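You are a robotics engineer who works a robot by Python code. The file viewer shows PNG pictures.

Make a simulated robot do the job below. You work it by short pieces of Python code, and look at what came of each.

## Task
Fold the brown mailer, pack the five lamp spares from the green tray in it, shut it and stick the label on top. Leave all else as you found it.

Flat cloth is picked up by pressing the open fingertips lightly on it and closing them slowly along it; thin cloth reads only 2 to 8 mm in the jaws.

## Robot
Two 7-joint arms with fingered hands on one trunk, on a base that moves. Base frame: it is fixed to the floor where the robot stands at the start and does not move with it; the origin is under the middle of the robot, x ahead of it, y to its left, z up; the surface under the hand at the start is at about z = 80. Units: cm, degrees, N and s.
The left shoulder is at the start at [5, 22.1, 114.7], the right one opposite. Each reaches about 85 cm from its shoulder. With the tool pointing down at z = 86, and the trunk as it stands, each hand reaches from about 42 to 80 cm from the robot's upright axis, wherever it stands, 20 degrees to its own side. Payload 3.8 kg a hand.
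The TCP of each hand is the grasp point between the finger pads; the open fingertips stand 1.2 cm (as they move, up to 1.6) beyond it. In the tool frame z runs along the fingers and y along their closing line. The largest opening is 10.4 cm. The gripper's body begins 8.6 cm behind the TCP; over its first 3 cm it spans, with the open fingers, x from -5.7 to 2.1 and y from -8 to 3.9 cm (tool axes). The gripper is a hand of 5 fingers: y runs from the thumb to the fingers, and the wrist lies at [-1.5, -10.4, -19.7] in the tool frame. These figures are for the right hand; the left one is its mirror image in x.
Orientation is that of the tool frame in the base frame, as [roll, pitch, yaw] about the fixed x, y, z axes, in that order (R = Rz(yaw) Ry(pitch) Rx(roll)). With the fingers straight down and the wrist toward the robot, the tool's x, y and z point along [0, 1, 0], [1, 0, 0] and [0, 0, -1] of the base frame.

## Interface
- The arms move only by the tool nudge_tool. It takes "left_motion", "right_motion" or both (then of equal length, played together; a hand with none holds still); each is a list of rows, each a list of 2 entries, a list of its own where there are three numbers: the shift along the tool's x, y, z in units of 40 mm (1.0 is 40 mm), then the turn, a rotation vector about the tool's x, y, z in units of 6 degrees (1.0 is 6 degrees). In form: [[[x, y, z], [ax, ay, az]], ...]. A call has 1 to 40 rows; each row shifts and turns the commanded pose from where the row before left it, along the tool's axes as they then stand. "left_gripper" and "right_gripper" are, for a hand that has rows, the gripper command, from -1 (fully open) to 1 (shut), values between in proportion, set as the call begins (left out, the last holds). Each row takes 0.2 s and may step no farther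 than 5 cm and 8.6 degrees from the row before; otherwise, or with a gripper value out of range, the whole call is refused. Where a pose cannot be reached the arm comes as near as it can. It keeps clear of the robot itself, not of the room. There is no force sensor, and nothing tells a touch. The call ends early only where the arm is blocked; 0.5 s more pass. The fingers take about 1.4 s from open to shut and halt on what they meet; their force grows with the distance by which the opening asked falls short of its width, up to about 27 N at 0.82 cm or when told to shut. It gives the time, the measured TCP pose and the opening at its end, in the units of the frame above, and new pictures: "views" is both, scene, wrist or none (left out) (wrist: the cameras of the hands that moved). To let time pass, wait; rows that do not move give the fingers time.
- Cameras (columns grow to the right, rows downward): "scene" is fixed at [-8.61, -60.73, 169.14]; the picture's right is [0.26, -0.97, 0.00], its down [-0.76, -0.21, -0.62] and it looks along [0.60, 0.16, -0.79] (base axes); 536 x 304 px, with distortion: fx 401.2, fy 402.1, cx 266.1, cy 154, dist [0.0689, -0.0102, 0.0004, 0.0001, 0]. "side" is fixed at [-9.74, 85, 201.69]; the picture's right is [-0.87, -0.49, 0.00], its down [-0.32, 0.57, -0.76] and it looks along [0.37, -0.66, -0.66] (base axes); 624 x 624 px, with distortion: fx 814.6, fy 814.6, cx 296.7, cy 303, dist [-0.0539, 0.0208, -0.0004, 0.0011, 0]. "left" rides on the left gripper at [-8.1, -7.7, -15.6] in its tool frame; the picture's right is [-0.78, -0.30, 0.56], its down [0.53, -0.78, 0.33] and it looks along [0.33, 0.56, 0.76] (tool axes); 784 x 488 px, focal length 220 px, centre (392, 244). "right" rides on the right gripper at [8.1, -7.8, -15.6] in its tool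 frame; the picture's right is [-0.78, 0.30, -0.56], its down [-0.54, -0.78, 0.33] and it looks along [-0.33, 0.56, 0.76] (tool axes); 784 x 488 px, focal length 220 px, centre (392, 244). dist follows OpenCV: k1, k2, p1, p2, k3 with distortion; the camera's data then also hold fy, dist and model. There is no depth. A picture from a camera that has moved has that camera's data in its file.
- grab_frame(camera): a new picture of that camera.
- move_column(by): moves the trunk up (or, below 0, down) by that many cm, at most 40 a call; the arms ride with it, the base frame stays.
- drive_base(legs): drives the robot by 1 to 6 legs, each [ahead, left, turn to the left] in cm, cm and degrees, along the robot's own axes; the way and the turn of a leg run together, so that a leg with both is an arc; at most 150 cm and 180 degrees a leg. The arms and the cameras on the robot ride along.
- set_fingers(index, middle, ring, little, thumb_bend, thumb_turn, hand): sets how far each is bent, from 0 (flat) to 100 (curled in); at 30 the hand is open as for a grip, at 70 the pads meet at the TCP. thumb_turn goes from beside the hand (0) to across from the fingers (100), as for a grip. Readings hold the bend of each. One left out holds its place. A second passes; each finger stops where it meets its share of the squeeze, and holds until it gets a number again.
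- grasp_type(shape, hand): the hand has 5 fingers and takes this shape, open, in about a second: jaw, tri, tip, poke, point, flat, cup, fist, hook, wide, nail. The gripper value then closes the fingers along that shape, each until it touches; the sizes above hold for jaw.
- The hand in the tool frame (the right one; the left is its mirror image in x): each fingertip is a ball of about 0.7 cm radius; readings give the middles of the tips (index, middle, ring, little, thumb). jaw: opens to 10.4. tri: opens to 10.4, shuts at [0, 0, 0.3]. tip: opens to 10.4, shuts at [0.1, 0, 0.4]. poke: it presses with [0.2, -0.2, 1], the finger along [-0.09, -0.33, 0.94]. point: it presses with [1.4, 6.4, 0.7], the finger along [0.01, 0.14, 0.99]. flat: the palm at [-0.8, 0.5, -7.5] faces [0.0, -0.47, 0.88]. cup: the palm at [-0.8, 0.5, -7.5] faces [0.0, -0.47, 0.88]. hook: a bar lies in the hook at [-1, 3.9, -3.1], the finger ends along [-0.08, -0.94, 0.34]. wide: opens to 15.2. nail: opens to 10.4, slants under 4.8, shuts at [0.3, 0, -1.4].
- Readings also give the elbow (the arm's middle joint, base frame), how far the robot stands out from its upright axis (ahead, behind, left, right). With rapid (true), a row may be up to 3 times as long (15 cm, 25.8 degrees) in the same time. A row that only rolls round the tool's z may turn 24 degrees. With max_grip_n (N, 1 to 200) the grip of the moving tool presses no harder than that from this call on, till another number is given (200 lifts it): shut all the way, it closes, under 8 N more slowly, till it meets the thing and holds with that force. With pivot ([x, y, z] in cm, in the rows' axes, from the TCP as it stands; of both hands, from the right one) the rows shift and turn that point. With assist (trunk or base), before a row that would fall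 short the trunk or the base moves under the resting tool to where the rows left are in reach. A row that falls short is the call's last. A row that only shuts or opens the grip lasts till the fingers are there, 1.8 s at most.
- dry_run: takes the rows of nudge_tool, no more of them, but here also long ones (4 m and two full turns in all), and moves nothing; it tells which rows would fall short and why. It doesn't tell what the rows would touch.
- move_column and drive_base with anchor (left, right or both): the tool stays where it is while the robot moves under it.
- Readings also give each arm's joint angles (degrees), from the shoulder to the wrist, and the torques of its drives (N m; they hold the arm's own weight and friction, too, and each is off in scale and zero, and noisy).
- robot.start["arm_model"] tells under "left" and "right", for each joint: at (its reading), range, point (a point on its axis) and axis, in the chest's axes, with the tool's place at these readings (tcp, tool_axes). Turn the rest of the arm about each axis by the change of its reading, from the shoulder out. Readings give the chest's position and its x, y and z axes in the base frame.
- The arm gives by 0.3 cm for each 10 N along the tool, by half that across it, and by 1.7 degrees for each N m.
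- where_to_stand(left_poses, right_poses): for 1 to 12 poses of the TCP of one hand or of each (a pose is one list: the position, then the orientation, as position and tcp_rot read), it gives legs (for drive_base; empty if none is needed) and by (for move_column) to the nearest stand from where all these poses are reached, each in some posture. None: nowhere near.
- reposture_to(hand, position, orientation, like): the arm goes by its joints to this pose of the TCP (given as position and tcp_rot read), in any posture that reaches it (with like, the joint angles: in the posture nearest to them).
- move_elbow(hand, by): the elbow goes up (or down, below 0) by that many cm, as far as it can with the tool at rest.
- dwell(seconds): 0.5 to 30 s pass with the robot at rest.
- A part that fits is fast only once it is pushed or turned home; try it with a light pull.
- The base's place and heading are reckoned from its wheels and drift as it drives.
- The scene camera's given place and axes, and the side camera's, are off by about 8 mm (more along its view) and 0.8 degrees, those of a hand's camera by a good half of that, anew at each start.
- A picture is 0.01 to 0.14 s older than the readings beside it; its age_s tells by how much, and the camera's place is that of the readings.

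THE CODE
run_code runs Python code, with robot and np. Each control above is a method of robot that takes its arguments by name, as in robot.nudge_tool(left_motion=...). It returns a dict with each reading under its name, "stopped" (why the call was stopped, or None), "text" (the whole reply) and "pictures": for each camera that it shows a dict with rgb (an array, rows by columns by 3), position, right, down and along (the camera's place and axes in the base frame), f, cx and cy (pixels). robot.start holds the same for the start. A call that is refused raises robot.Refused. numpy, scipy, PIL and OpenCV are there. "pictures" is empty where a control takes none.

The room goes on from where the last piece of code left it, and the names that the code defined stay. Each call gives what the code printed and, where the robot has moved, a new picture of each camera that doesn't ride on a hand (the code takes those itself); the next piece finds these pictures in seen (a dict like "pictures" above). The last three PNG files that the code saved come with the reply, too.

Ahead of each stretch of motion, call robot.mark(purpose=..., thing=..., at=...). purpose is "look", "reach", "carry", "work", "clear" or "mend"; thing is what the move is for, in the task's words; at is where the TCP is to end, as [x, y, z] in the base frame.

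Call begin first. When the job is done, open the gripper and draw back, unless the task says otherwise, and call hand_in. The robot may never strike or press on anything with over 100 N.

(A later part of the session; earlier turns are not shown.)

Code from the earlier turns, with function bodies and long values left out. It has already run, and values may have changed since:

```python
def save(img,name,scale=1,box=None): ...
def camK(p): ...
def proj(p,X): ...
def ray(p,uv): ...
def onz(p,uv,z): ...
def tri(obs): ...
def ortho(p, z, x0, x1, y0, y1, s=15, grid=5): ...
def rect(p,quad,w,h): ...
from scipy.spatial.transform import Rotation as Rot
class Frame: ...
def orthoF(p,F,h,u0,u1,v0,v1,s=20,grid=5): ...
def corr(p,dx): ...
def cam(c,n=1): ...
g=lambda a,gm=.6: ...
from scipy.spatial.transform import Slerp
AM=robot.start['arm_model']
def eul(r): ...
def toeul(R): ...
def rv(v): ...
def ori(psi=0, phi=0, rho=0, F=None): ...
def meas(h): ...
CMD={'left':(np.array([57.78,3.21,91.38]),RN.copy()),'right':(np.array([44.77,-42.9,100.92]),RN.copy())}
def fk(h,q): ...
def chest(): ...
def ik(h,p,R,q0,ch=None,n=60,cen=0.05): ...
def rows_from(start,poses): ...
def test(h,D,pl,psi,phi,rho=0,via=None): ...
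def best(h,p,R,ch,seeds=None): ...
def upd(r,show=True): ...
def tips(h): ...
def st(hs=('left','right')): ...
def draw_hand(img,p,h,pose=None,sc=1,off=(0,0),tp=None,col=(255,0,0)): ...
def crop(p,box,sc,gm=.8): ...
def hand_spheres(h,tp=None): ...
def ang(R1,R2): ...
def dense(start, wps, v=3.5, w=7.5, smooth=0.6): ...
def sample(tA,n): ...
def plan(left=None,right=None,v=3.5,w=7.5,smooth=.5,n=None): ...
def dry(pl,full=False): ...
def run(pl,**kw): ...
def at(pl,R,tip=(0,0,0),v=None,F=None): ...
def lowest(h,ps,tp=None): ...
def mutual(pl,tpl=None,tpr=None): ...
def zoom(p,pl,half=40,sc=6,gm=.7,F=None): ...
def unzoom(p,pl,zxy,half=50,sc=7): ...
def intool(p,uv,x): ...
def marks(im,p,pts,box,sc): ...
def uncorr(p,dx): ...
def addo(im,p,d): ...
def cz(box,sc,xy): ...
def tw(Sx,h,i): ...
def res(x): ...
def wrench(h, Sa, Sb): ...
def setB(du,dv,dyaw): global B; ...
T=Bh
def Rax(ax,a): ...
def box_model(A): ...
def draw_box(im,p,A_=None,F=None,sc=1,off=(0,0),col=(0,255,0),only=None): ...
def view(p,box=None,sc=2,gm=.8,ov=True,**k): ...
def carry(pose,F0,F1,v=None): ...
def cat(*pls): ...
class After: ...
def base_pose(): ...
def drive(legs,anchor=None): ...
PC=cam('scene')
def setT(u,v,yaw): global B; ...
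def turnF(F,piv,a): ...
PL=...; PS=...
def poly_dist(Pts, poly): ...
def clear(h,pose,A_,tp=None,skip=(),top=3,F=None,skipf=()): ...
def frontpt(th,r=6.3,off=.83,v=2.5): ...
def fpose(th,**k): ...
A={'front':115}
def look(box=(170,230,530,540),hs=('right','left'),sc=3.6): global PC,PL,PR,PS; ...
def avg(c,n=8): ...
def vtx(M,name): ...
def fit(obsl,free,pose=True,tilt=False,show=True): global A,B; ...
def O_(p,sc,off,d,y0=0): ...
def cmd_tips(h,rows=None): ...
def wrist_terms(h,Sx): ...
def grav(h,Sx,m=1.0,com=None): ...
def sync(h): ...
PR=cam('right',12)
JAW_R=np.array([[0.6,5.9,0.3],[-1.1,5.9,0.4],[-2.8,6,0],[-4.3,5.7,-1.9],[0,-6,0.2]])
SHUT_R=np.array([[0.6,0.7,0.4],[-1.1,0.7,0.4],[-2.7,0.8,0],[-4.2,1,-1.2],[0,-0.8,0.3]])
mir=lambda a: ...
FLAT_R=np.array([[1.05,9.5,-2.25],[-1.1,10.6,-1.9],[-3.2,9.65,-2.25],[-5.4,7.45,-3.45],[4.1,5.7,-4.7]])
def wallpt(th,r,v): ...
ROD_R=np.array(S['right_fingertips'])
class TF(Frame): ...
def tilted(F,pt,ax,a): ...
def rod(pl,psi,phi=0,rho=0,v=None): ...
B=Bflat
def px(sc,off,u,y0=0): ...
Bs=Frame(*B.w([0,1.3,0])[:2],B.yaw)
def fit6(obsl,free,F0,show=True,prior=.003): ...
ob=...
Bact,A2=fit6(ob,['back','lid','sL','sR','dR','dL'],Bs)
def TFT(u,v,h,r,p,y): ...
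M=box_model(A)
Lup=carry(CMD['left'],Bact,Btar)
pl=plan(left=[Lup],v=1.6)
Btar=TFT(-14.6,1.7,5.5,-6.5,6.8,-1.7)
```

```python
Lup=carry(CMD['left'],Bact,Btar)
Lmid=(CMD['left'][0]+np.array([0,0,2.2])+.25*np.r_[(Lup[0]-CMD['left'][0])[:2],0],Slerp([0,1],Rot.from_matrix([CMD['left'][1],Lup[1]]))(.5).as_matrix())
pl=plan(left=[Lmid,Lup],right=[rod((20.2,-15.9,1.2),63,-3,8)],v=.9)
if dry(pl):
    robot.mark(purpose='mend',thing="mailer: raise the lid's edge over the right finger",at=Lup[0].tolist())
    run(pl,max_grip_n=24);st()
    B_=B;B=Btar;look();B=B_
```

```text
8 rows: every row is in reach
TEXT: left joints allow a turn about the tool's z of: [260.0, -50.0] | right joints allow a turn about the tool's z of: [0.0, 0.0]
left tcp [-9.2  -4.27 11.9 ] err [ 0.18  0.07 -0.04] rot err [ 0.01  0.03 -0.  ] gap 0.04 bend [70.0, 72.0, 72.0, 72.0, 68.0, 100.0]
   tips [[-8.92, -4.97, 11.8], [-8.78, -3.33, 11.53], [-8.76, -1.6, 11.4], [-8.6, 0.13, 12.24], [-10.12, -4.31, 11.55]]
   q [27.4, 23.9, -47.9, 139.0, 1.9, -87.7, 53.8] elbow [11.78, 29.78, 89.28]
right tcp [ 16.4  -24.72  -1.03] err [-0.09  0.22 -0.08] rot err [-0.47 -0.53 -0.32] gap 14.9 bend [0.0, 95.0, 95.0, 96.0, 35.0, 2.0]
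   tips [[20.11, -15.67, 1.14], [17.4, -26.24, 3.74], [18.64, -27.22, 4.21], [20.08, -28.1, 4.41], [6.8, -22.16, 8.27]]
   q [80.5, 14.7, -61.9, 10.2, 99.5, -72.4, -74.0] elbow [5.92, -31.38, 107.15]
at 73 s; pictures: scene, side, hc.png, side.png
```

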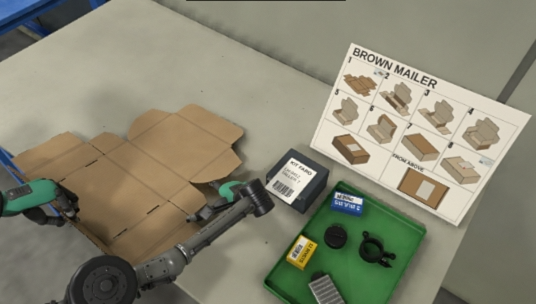

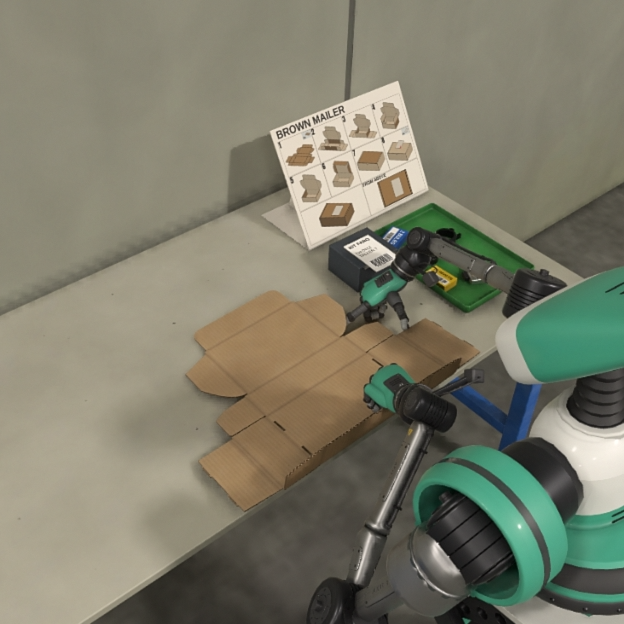

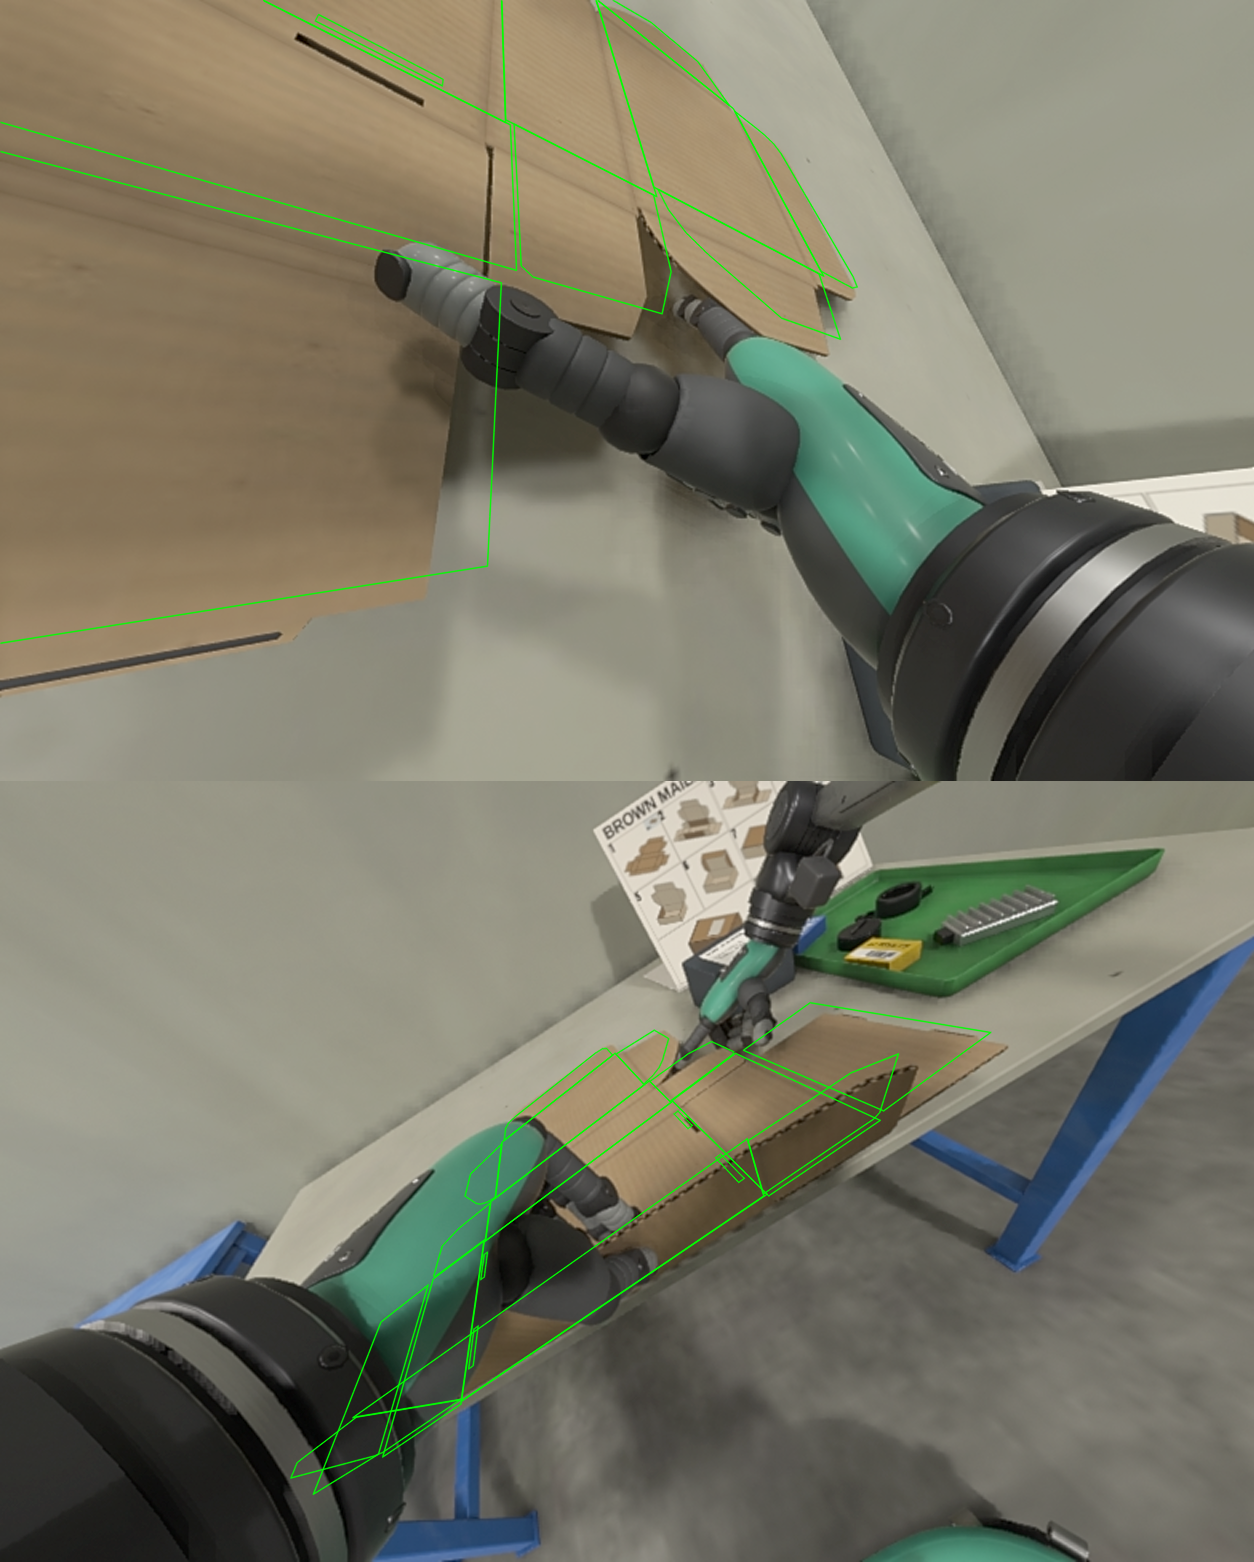

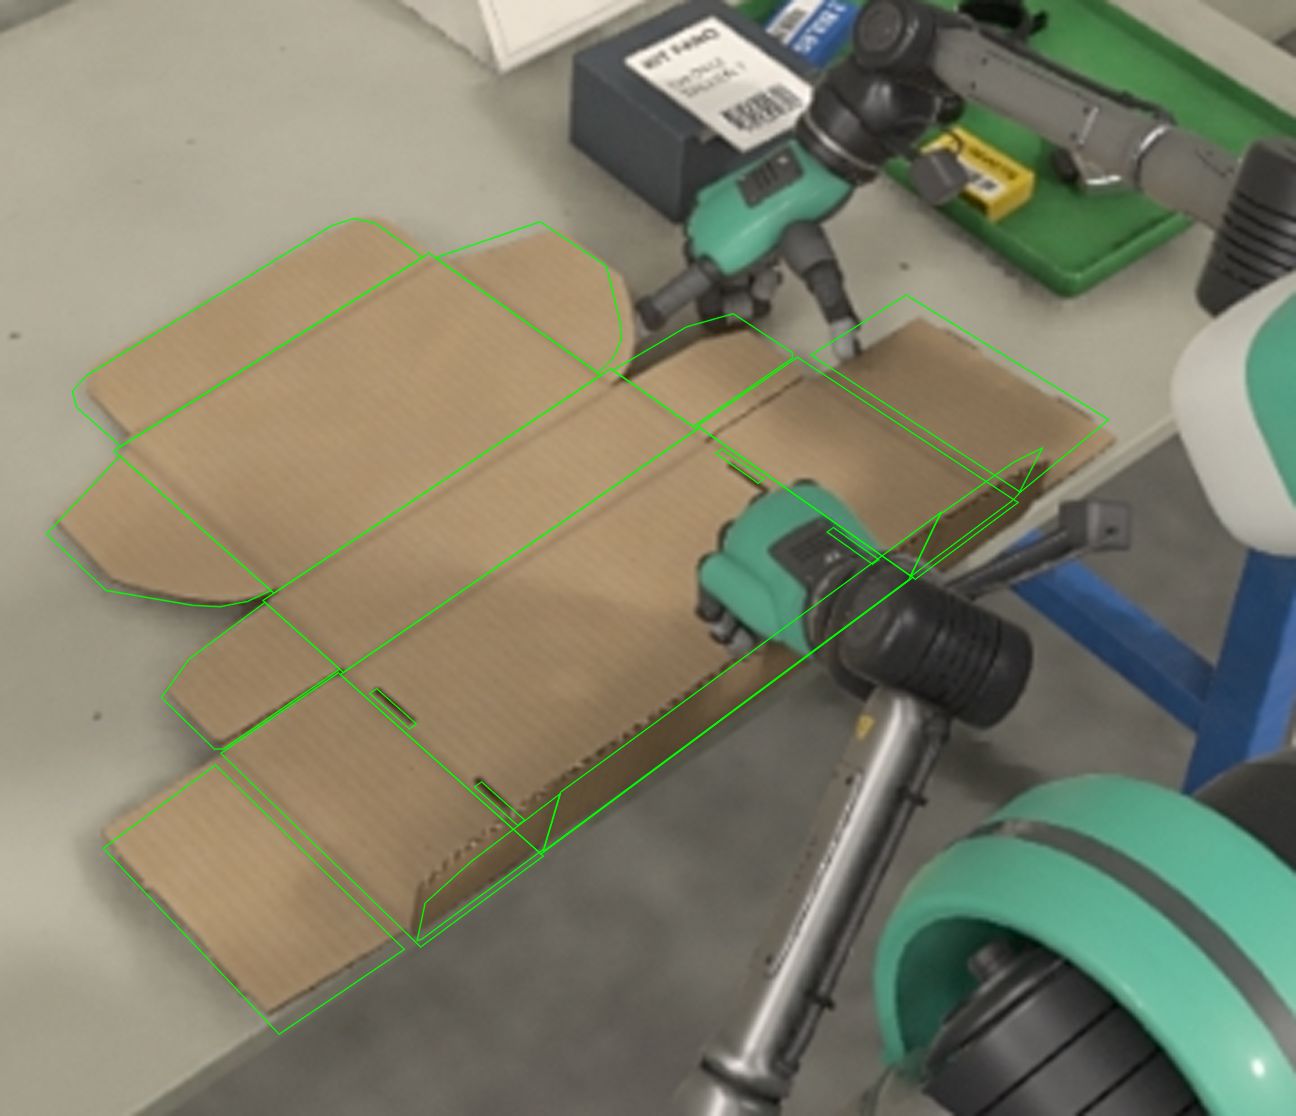

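```python
ob=O_(PS,3.6,(170,230),[(('slot1L',0),(413,722)),(('slot1L',1),(377,688)),(('slot-1L',0),(478,778)),(('slot1R',1),(730,465)),(('dL',5),(55,527)),(('iL',2),(104,830)),(('iL',3),(270,1011)),(('iR',2),(920,318)),(('iR',3),(1115,440)),(('eBR',3),(745,331)),(('dR',5),(552,231))])
ob+=O_(PR,1.6,(0,0),[(('slot1R',0),(296,37)),(('slot1R',1),(423,103)),(('iR',2),(427,595)),(('dR',0),(640,210)),(('dR',6),(817,287)),(('dR',5),(828,353)),(('eBR',3),(629,337))])
ob+=O_(PL,1.6,(0,0),[(('iR',2),(822,1015)),(('iR',3),(1008,1047))],781)
Bact,A2=fit6(ob,['back','lid','sL','sR','dR','dL'],Btar)
M=box_model(A2)
print('dR in B',B.l(Bact.w(M['dR'])).round(1));print('base',B.l(Bact.w(M['base'])).round(1))
print('R tips in Bact',Bact.l(tips('right')).round(2))
print(clear('right',meas('right'),A2,None,F=Bact,top=5))
for d in (1,2,3,4,4.5):
    p=(meas('right')[0]+B.R@np.array([-.15*d,d,0]),meas('right')[1]);print(d,clear('right',p,A2,None,F=Bact,top=4))
save(np.hstack([crop(PR,(370,120,530,260),5),crop(PC,(170,150,250,220),10)]),'z1.png')
```

```text
o in T [-14.88   1.53   5.35] rpy in T [-4.8  8.9 -3.1] {'front': 68.0, 'back': 0.7, 'lid': 4.5, 'sL': 1.2, 'sR': -0.0, 'dR': -1.3, 'dL': -6.0} resid [0.8 0.1 0.2 0.5 0.7 0.7 0.1 0.4 1.5 1.  1.6 0.3 0.  0.2 0.8 3.1 0.3 1.3 0.3 1.4]
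dR in B [[ 15.7 -12.3   4.1]
 [ 16.  -13.7   4.2]
 [ 16.8 -15.    4.2]
 [ 18.  -16.    4.2]
 [ 22.5 -18.9   4.1]
 [ 28.9 -19.    3.7]
 [ 31.2 -12.6   3.1]]
base [[ -8.6 -12.7   7.9]
 [  8.  -13.1   5.3]
 [  8.3  12.3   3.2]
 [ -8.3  12.7   5.8]]
R tips in Bact [[ 21.06 -14.87  -2.21]
 [ 18.23 -25.65  -0.9 ]
 [ 19.41 -26.64  -0.33]
 [ 20.82 -27.52   0.03]
 [  6.96 -22.07   2.22]]
[(0.5, 'dR', 'index'), (1.3, 'iR', 'thumb'), (1.8, 'sR', 'thumb'), (2.3, 'eBR', 'thumb'), (3.1, 'eBR', 'index')]
1 [(0.0, 'dR', 'index'), (1.3, 'iR', 'thumb'), (1.4, 'sR', 'thumb'), (1.8, 'eBR', 'thumb')]
2 [(-0.5, 'dR', 'index'), (1.4, 'sR', 'thumb'), (1.4, 'iR', 'thumb'), (1.5, 'eBR', 'thumb')]
3 [(-0.9, 'dR', 'index'), (1.4, 'sR', 'thumb'), (1.5, 'eBR', 'thumb'), (1.5, 'lid', 'index')]
4 [(-0.9, 'dR', 'index'), (0.8, 'lid', 'index'), (1.1, 'dR', 'middle'), (1.2, 'eBR', 'index')]
4.5 [(-1.0, 'dR', 'index'), (0.5, 'lid', 'index'), (0.7, 'dR', 'middle'), (1.0, 'dR', 'ring')]
at 73 s; pictures: z1.png
```

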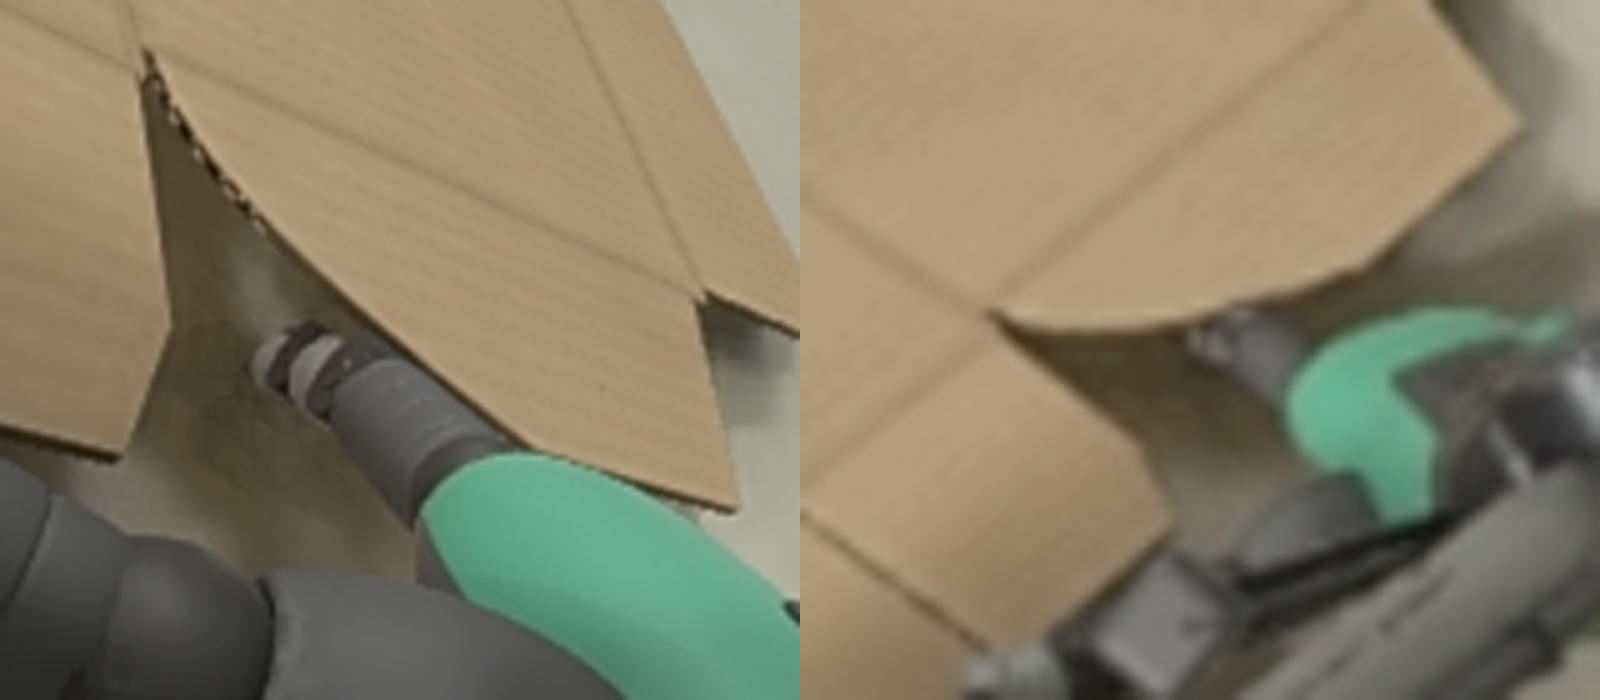

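```python
Bl=TF(Bact.o+np.array([0,0,.9]),Bact.R@rv([-.3,1.2,0]))
def tipB(u,v,h):
    w=B.l(Bact.w([u,v,-2.2]));return (w[0],w[1],h)
for u,v in[(19.5,-13.5),(19,-12.4),(18.8,-11.2),(18.8,-10.8),(19.2,-11.2)]:
    for o in[(65,-2,6),(68,-1,5)]:
        p=rod(tipB(u,v,1.0),*o);print((u,v),o,np.round(tipB(u,v,1),1),clear('right',p,A2,None,F=Bact,top=2),clear('right',p,A2,None,F=Bl,top=4),lowest('right',[p]))
for o in[(65,-2,6),(68,-1,5)]:
    pl=plan(right=[rod(tipB(19.6,-13.9,1.0),*o),rod(tipB(18.9,-11.0,1.0),*o)],left=[carry(CMD['left'],Bact,Bl)],v=1.2);dry(pl)
```

```text
(19.5, -13.5) (65, -2, 6) [ 18.6 -14.3   1. ] [(0.4, 'dR', 'index'), (0.6, 'iR', 'thumb')] [(-0.3, 'iR', 'thumb'), (0.1, 'sR', 'thumb'), (0.8, 'dR', 'index'), (1.2, 'eBR', 'thumb')] [(0.3, 'index')]
(19.5, -13.5) (68, -1, 5) [ 18.6 -14.3   1. ] [(0.2, 'iR', 'thumb'), (0.5, 'dR', 'index')] [(-0.7, 'iR', 'thumb'), (0.7, 'sR', 'thumb'), (0.8, 'dR', 'index'), (1.5, 'eBR', 'thumb')] [(0.3, 'middle')]
(19, -12.4) (65, -2, 6) [ 18.1 -13.2   1. ] [(0.0, 'dR', 'index'), (0.3, 'eBR', 'index')] [(-0.3, 'sR', 'thumb'), (-0.1, 'iR', 'thumb'), (0.4, 'eBR', 'index'), (0.4, 'dR', 'index')] [(0.3, 'index')]
(19, -12.4) (68, -1, 5) [ 18.1 -13.2   1. ] [(0.0, 'dR', 'index'), (0.2, 'iR', 'thumb')] [(-0.6, 'iR', 'thumb'), (-0.4, 'sR', 'thumb'), (0.5, 'dR', 'index'), (0.7, 'eBR', 'index')] [(0.3, 'middle')]
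(18.8, -11.2) (65, -2, 6) [ 17.9 -12.    1. ] [(-0.4, 'dR', 'index'), (-0.1, 'eBR', 'index')] [(-0.3, 'eBR', 'index'), (-0.2, 'sR', 'thumb'), (0.0, 'eBR', 'thumb'), (0.1, 'dR', 'index')] [(0.3, 'index')]
(18.8, -11.2) (68, -1, 5) [ 17.9 -12.    1. ] [(-0.4, 'dR', 'index'), (0.1, 'eBR', 'index')] [(-0.6, 'sR', 'thumb'), (-0.2, 'iR', 'thumb'), (-0.1, 'eBR', 'thumb'), (0.0, 'eBR', 'index')] [(0.3, 'middle')]
(18.8, -10.8) (65, -2, 6) [ 17.9 -11.6   1. ] [(-0.6, 'dR', 'index'), (-0.1, 'eBR', 'index')] [(-0.4, 'eBR', 'index'), (-0.2, 'sR', 'thumb'), (-0.1, 'dR', 'index'), (0.0, 'eBR', 'thumb')] [(0.3, 'index')]
(18.8, -10.8) (68, -1, 5) [ 17.9 -11.6   1. ] [(-0.5, 'dR', 'index'), (0.0, 'eBR', 'index')] [(-0.6, 'sR', 'thumb'), (-0.3, 'eBR', 'thumb'), (-0.1, 'eBR', 'index'), (-0.0, 'dR', 'index')] [(0.3, 'middle')]
(19.2, -11.2) (65, -2, 6) [ 18.3 -12.    1. ] [(-0.5, 'dR', 'index'), (0.2, 'eBR', 'index')] [(-0.1, 'sR', 'thumb'), (-0.1, 'dR', 'index'), (0.0, 'eBR', 'thumb'), (0.1, 'eBR', 'index')] [(0.3, 'index')]
(19.2, -11.2) (68, -1, 5) [ 18.3 -12.    1. ] [(-0.5, 'dR', 'index'), (0.3, 'sR', 'thumb')] [(-0.5, 'sR', 'thumb'), (-0.1, 'iR', 'thumb'), (-0.1, 'eBR', 'thumb'), (-0.0, 'dR', 'index')] [(0.3, 'middle')]
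6 rows: every row is in reach
6 rows: every row is in reach
at 73 s; pictures: scene, side
```

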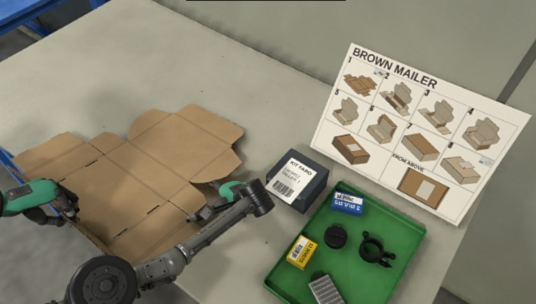

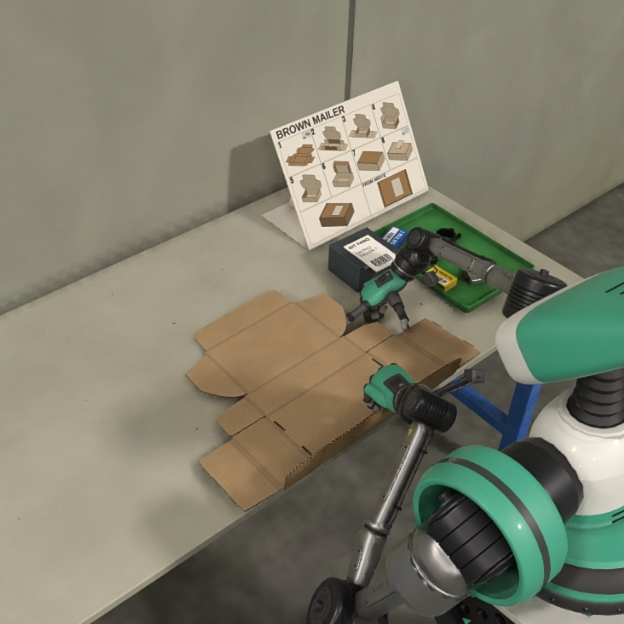

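```python
Bl=TF(Bact.o+np.array([0,0,.7]),Bact.R@rv([-.3,.9,0]))
o=(66,-2,7.5)
p1=plan(right=[rod(tipB(19.8,-13.8,1.05),*o),rod(tipB(19.2,-11.2,1.05),*o)],left=[carry(CMD['left'],Bact,Bl)],v=1.0)
if dry(p1):
    robot.mark(purpose='reach',thing="mailer's lid, from below",at=p1['right'][-1][0].tolist())
    run(p1);st()
    PR=cam('right',4);PS=cam('side');PC=cam('scene')
    save(view(PR,sc=1.6,A_=A2,F=Bl),'hc.png');save(view(PS,(170,230,530,540),sc=3.6,A_=A2,F=Bl),'side.png')
```

```text
7 rows: every row is in reach
TEXT: left joints allow a turn about the tool's z of: [250.0, -40.0] | right joints allow a turn about the tool's z of: [140.0, 0.0]
left tcp [-9.3  -4.22 12.68] err [-0.02  0.08 -0.12] rot err [-0.07 -0.02  0.24] gap 0.04 bend [70.0, 72.0, 72.0, 72.0, 68.0, 100.0]
   tips [[-9.02, -4.92, 12.58], [-8.9, -3.39, 12.17], [-8.87, -1.55, 12.16], [-8.7, 0.18, 12.98], [-10.22, -4.26, 12.34]]
   q [28.4, 22.8, -46.6, 139.3, 3.7, -89.7, 53.6] elbow [12.13, 29.13, 89.41]
right tcp [ 15.02 -21.    -1.33] err [-0.1   0.16 -0.07] rot err [-0.14 -0.59 -0.22] gap 14.89 bend [0.0, 95.0, 95.0, 96.0, 35.0, 1.0]
   tips [[18.31, -11.83, 0.98], [16.03, -22.56, 3.43], [17.32, -23.47, 3.9], [18.79, -24.27, 4.11], [5.2, -18.88, 8.04]]
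   q [74.1, 23.6, -63.1, 34.9, 98.7, -68.8, -63.0] elbow [2.57, -34.24, 104.49]
at 75 s; pictures: scene, side, hc.png, side.png
```

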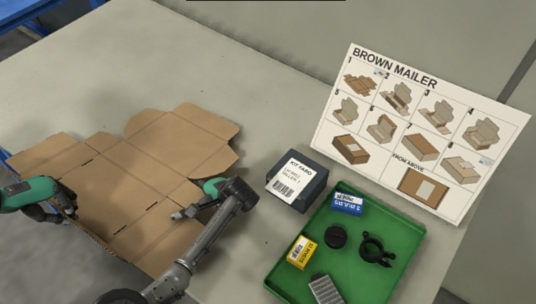

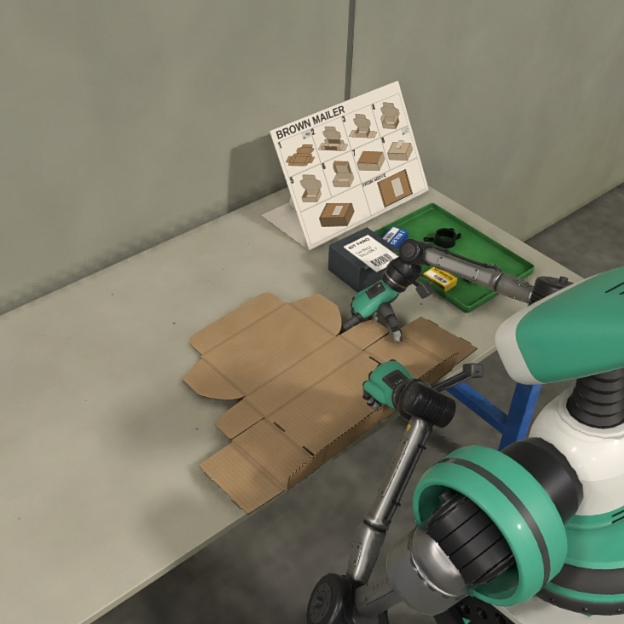

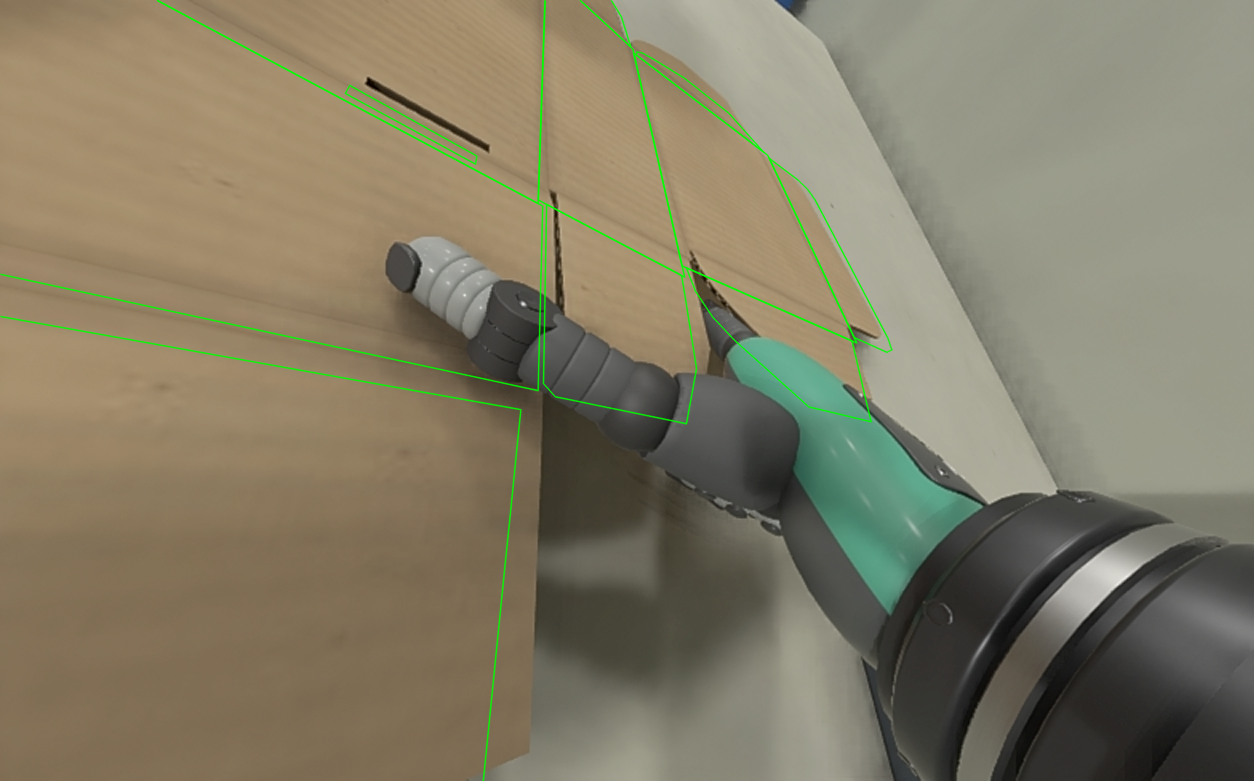

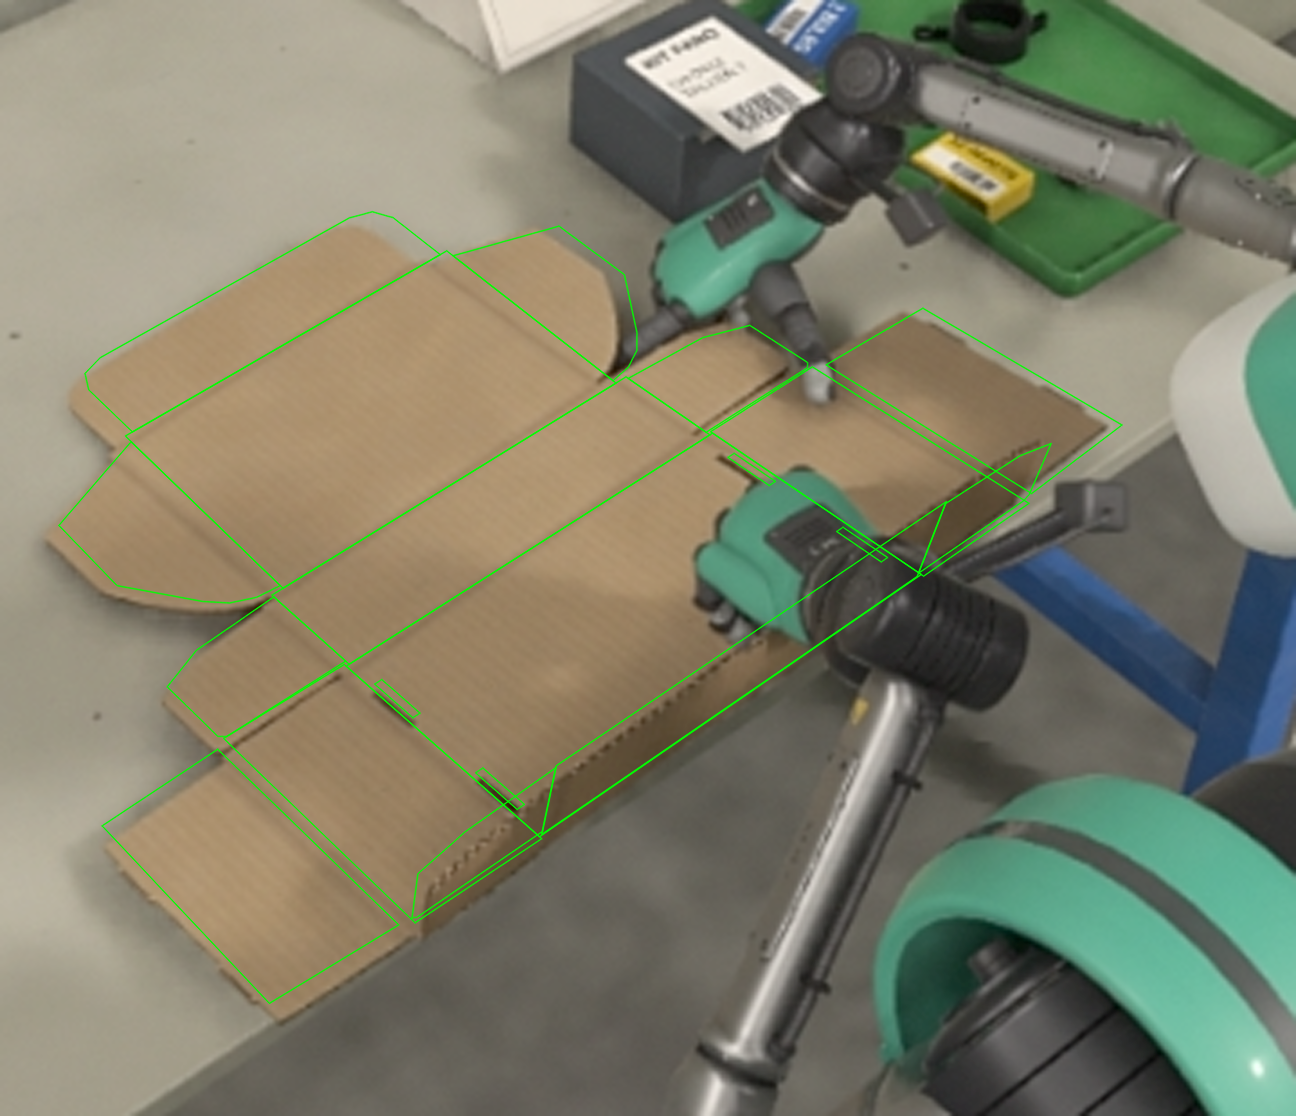

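```python
ob=O_(PS,3.6,(170,230),[(('slot1L',0),(411,730)),(('slot1L',1),(376,696)),(('slot-1L',0),(476,779)),(('slot-1L',1),(518,815)),(('slot1R',1),(719,457)),(('dL',5),(46,540)),(('iL',2),(106,847)),(('iL',3),(280,1024)),(('iR',2),(906,313)),(('iR',3),(1106,427)),(('dR',5),(540,234))])
ob+=O_(PR,1.6,(0,0),[(('slot1R',0),(367,81)),(('slot1R',1),(488,149)),(('iR',2),(529,753)),(('dR',0),(692,253))])
Bact,A2=fit6(ob,['back','lid','sL','sR','dR','dL'],Bl)
print('R tips in Bact',Bact.l(tips('right')).round(2));print('L tips in Bact',Bact.l(tips('left')).round(2))
```

```text
o in T [-14.9    1.95   6.  ] rpy in T [-5.7  9.6 -1.4] {'front': 68.0, 'back': 1.1, 'lid': -0.7, 'sL': 1.0, 'sR': -2.1, 'dR': 2.1, 'dL': 5.1} resid [1.1 1.  1.  1.3 0.7 0.7 1.2 0.4 1.3 1.3 1.  0.2 1.  0.5 0.3]
R tips in Bact [[ 19.02 -11.94  -3.08]
 [ 16.31 -22.8   -2.12]
 [ 17.49 -23.78  -1.54]
 [ 18.91 -24.63  -1.17]
 [  4.89 -19.35   0.98]]
L tips in Bact [[ -9.81  -5.59   4.49]
 [ -9.62  -4.03   4.26]
 [ -9.58  -2.2    4.44]
 [ -9.54  -0.56   5.45]
 [-10.96  -4.89   4.12]]
at 75 s; pictures: none, as the robot has not moved
```

```python
Bdown=TFT(-15.0,1.9,1.2,-2.5,-4,-1.4)
setT(-14.9,1.9,-1.4)
Ld=carry(CMD['left'],Bact,Bdown)
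# leave part of the pitch to the crease
tp=np.array([0,0,.3]);Rl=Slerp([0,1],Rot.from_matrix([CMD['left'][1],Ld[1]]))(.75).as_matrix();Ld=(Ld[0]+Ld[1]@tp-Rl@tp,Rl)
p1=plan(left=[Ld],v=1.5);dry(p1);print(B.l(Ld[0]))
FLAT_L=mir(FLAT_R);MID_L=FLAT_L[1];JAW_L=mir(JAW_R)
OPL=JAW_L*.35+mir(SHUT_R)*.65
with After(p1):
    up=(Ld[0]-Ld[1][:,2]*5.0+B.R@np.array([0,.5,0]),Ld[1])
    Lh=lambda u,v,h,psi=-90,phi=13,rho=0,s=None: at((u,v,h),ori(psi,phi,rho),MID_L,s)
    p2=plan(left=[up+(2.5,),at((-3,3,12.5),ori(-45,16),MID_L),Lh(-2,2,9.5,-84,13)],v=3.5)
    print([clear('left',p,A,OPL,F=Bdown,top=1) for p in p2['left']])
    print(mutual(p2,OPL,ROD_R), clear('left',p2['left'][-1],A,FLAT_L,F=Bdown))
dry(cat(p1,p2))
for v in(0,1.5,3):
  for b,l in((135,20),(138,22)):
    print(v,b,clear('left',Lh(-2,v,.82),dict(A,back=b,lid=l),FLAT_L,skip=('base',),top=4))
```

```text
7 rows: every row is in reach
[-10.5   -4.78   5.43]
[[(1.7, 'front', 'thumb')], [(1.6, 'front', 'thumb')], [(1.9, 'front', 'thumb')], [(1.9, 'front', 'thumb')], [(1.4, 'front', 'thumb')], [(0.9, 'front', 'thumb')], [(0.3, 'front', 'thumb')], [(-0.4, 'front', 'thumb')], [(-0.1, 'front', 'thumb')], [(1.1, 'front', 'thumb')], [(2.3, 'eFL', 'thumb')], [(3.5, 'eFL', 'thumb')], [(3.3, 'sL', 'thumb')], [(3.2, 'sL', 'thumb')]]
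(18.1, 0, 'index', 'thumb') [(4.8, 'front', 'thumb'), (6.4, 'eFL', 'thumb'), (6.9, 'front', 'index')]
21 rows: left hand would fall short: row 10, 11, 12, 13, 14, 15 (row 10: joint 4 at its end (1 is at the shoulder); short by 0.5 cm and 0.0 degrees; another posture of the arm reaches the last pose; with assist the robot looks for a place from which the rows are in reach)
0 135 [(-1.9, 'dL', 'palm'), (-1.6, 'dL', 'flange'), (-0.6, 'lid', 'palm'), (0.6, 'back', 'palm')]
0 138 [(-1.9, 'dL', 'palm'), (-1.1, 'lid', 'palm'), (-0.8, 'dL', 'flange'), (0.3, 'back', 'palm')]
1.5 135 [(-1.5, 'dL', 'palm'), (-0.5, 'dL', 'flange'), (-0.0, 'lid', 'palm'), (0.7, 'back', 'palm')]
1.5 138 [(-1.9, 'dL', 'palm'), (-0.5, 'lid', 'palm'), (0.1, 'dL', 'flange'), (0.3, 'back', 'palm')]
3 135 [(-0.8, 'dL', 'palm'), (0.8, 'dL', 'flange'), (0.8, 'dL', 'little'), (0.8, 'eBL', 'palm')]
3 138 [(-1.4, 'dL', 'palm'), (0.3, 'dL', 'little'), (0.4, 'lid', 'palm'), (0.5, 'eBL', 'palm')]
at 75 s; pictures: scene, side
```

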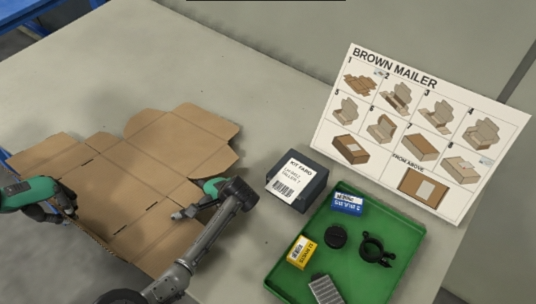

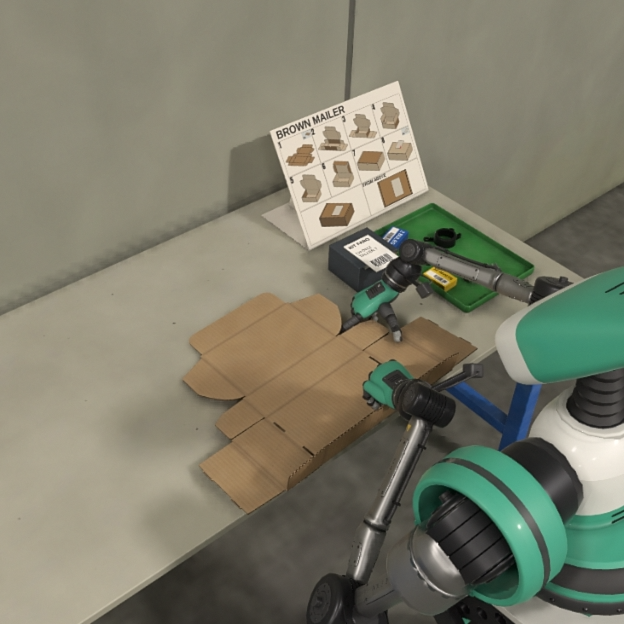

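```python
res=[]
for psi in(-90,-82,-75,-68):
  for u in(-2,-1,0):
    for v in(0,1.5,3):
      for phi in(13,16):
        p=Lh(u,v,.82,psi,phi);c=clear('left',p,dict(A,front=70,back=135,lid=20),FLAT_L,skip=('base',),top=20)
        d=min(x[0] for x in c if x[1]=='dL');o=min((x for x in c if x[1]!='dL'))
        lo=sorted(set((round(float(z),1),n) for z,n in zip((hand_spheres('left',FLAT_L)[0]@p[1].T+p[0])[:,2]-hand_spheres('left',FLAT_L)[1]-80,hand_spheres('left',FLAT_L)[2]) if n in('thumb','palm','flange')))[0]
        res.append((psi,u,v,phi,d,o,lo))
for r in res:
    if r[5][0]>=0.2 and r[4]>-1.3: print(r)
Ld=carry(CMD['left'],Bact,Bdown)
Rl=Slerp([0,1],Rot.from_matrix([CMD['left'][1],Ld[1]]))(.5).as_matrix();Ld=(Ld[0]+Ld[1]@tp-Rl@tp,Rl)
p1=plan(left=[Ld],v=1.5)
with After(p1):
    up=(Ld[0]+B.R@np.array([.3,.3,5.2]),Ld[1]@rv([6,0,0]))
    p2=plan(left=[up+(2.5,),at((-2.5,0,12.5),ori(-35,8),MID_L),Lh(-1,2,9.5,-78,13)],v=3.5)
    print([clear('left',p,A,OPL,F=Bdown,top=1)[0][0] for p in p2['left']])
    print(mutual(p2,OPL,ROD_R), clear('left',p2['left'][-1],A,FLAT_L,F=Bdown))
dry(cat(p1,p2))
```

```text
(-90, -2, 1.5, 16, -0.7, (0.5, 'lid', 'palm'), (1.4, 'thumb'))
(-90, -2, 3, 13, -0.8, (0.8, 'eBL', 'palm'), (1.7, 'thumb'))
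(-90, -2, 3, 16, -0.1, (0.9, 'eBL', 'palm'), (1.4, 'thumb'))
(-82, -2, 1.5, 16, -1.0, (0.3, 'front', 'thumb'), (1.4, 'thumb'))
(-82, -2, 3, 13, -0.5, (0.4, 'front', 'thumb'), (1.7, 'thumb'))
(-82, -2, 3, 16, 0.3, (0.3, 'front', 'thumb'), (1.4, 'thumb'))
(-82, -1, 1.5, 13, -1.2, (0.3, 'lid', 'palm'), (1.7, 'thumb'))
(-82, -1, 1.5, 16, -1.0, (0.8, 'lid', 'palm'), (1.4, 'thumb'))
(-82, -1, 3, 13, -0.6, (1.1, 'lid', 'palm'), (1.7, 'thumb'))
(-82, -1, 3, 16, 0.1, (1.3, 'front', 'thumb'), (1.4, 'thumb'))
(-82, 0, 1.5, 16, -0.8, (0.4, 'lid', 'palm'), (1.4, 'thumb'))
(-82, 0, 3, 13, -0.7, (0.3, 'eBL', 'palm'), (1.7, 'thumb'))
(-82, 0, 3, 16, -0.0, (0.6, 'eBL', 'palm'), (1.4, 'thumb'))
(-75, -1, 3, 13, -0.4, (0.9, 'front', 'thumb'), (1.7, 'thumb'))
(-75, -1, 3, 16, 0.2, (0.8, 'front', 'thumb'), (1.4, 'thumb'))
(-75, 0, 3, 13, -0.5, (1.1, 'lid', 'palm'), (1.7, 'thumb'))
(-75, 0, 3, 16, 0.1, (1.7, 'front', 'thumb'), (1.4, 'thumb'))
(-68, -1, 3, 13, -0.9, (0.2, 'eFL', 'thumb'), (1.7, 'thumb'))
(-68, 0, 3, 13, -1.0, (1.0, 'eFL', 'flange'), (1.7, 'thumb'))
(-68, 0, 3, 16, -0.4, (0.2, 'eFL', 'flange'), (1.4, 'thumb'))
[1.6, 0.6, 0.9, 1.5, 1.5, 1.5, 1.2, -0.0, 0.2, 1.3, 2.3, 3.4, 3.3, 3.2]
(17.8, 0, 'index', 'thumb') [(5.2, 'front', 'thumb'), (6.6, 'eFL', 'thumb'), (7.5, 'base', 'middle')]
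21 rows: every row is in reach
at 75 s; pictures: scene, side
```

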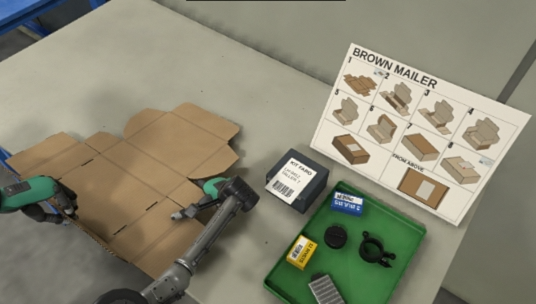

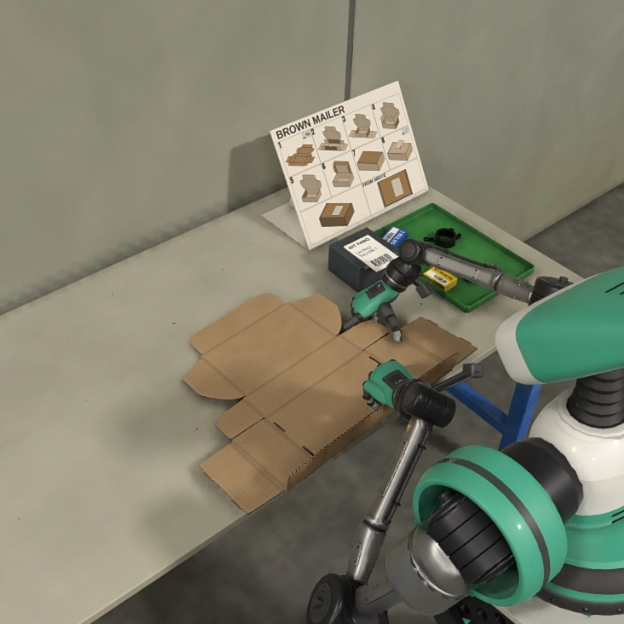

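```python
robot.mark(purpose='carry',thing='mailer: front down on the table',at=Ld[0].tolist())
run(p1);st()
PSa=cam('side')
up=(Ld[0]+B.R@np.array([.2,.3,5.6]),Ld[1]@rv([6,0,0]))
p2=plan(left=[up+(2.5,),at((-2.5,0,13.8),ori(-32,8),MID_L),Lh(-.5,3,9.0,-78,14)],v=3.5)
print([clear('left',p,A,OPL,F=Bdown,top=1)[0][0] for p in p2['left']]);dry(p2)
save(view(PSa,(170,230,530,540),sc=3.6,F=Bdown),'side.png');PR=cam('right',4);PL=cam('left',2);save(np.vstack([view(PR,sc=1.6,F=Bdown),view(PL,sc=1.6,F=Bdown)]),'hc.png')
```

```text
TEXT: left joints allow a turn about the tool's z of: [350.0, -70.0]
left tcp [-10.34  -4.73   5.49] err [0.15 0.05 0.05] rot err [-0.18  0.21  0.08] gap 0.04 bend [70.0, 72.0, 72.0, 72.0, 68.0, 100.0]
   tips [[-10.06, -5.42, 5.4], [-9.88, -3.89, 5.05], [-9.99, -2.2, 5.14], [-9.75, -0.34, 5.98], [-11.27, -4.81, 4.86]]
   q [18.9, 30.4, -55.7, 136.3, -14.0, -73.5, 60.0] elbow [8.53, 34.06, 88.99]
right tcp [ 15.12 -21.28  -1.32] err [-0.1   0.16 -0.06] rot err [-0.14 -0.59 -0.22] gap 14.9 bend [1.0, 95.0, 95.0, 96.0, 33.0, 1.0]
   tips [[18.17, -12.06, 0.92], [16.12, -22.84, 3.44], [17.4, -23.76, 3.91], [18.88, -24.57, 4.12], [5.33, -19.29, 7.9]]
   q [74.2, 23.6, -63.1, 35.0, 98.7, -68.8, -63.0] elbow [2.57, -34.24, 104.49]
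[1.6, 0.6, 1.1, 2.0, 2.3, 2.5, 2.0, 0.6, 0.6, 1.6, 2.6, 3.5, 2.6, 2.5]
14 rows: left hand would fall short: row 6 (row 6: joint 4 at its end (1 is at the shoulder); short by 1.9 cm and 5.0 degrees; another posture of the arm reaches the last pose; with assist the robot looks for a place from which the rows are in reach)
at 77 s; pictures: scene, side, side.png, hc.png
```

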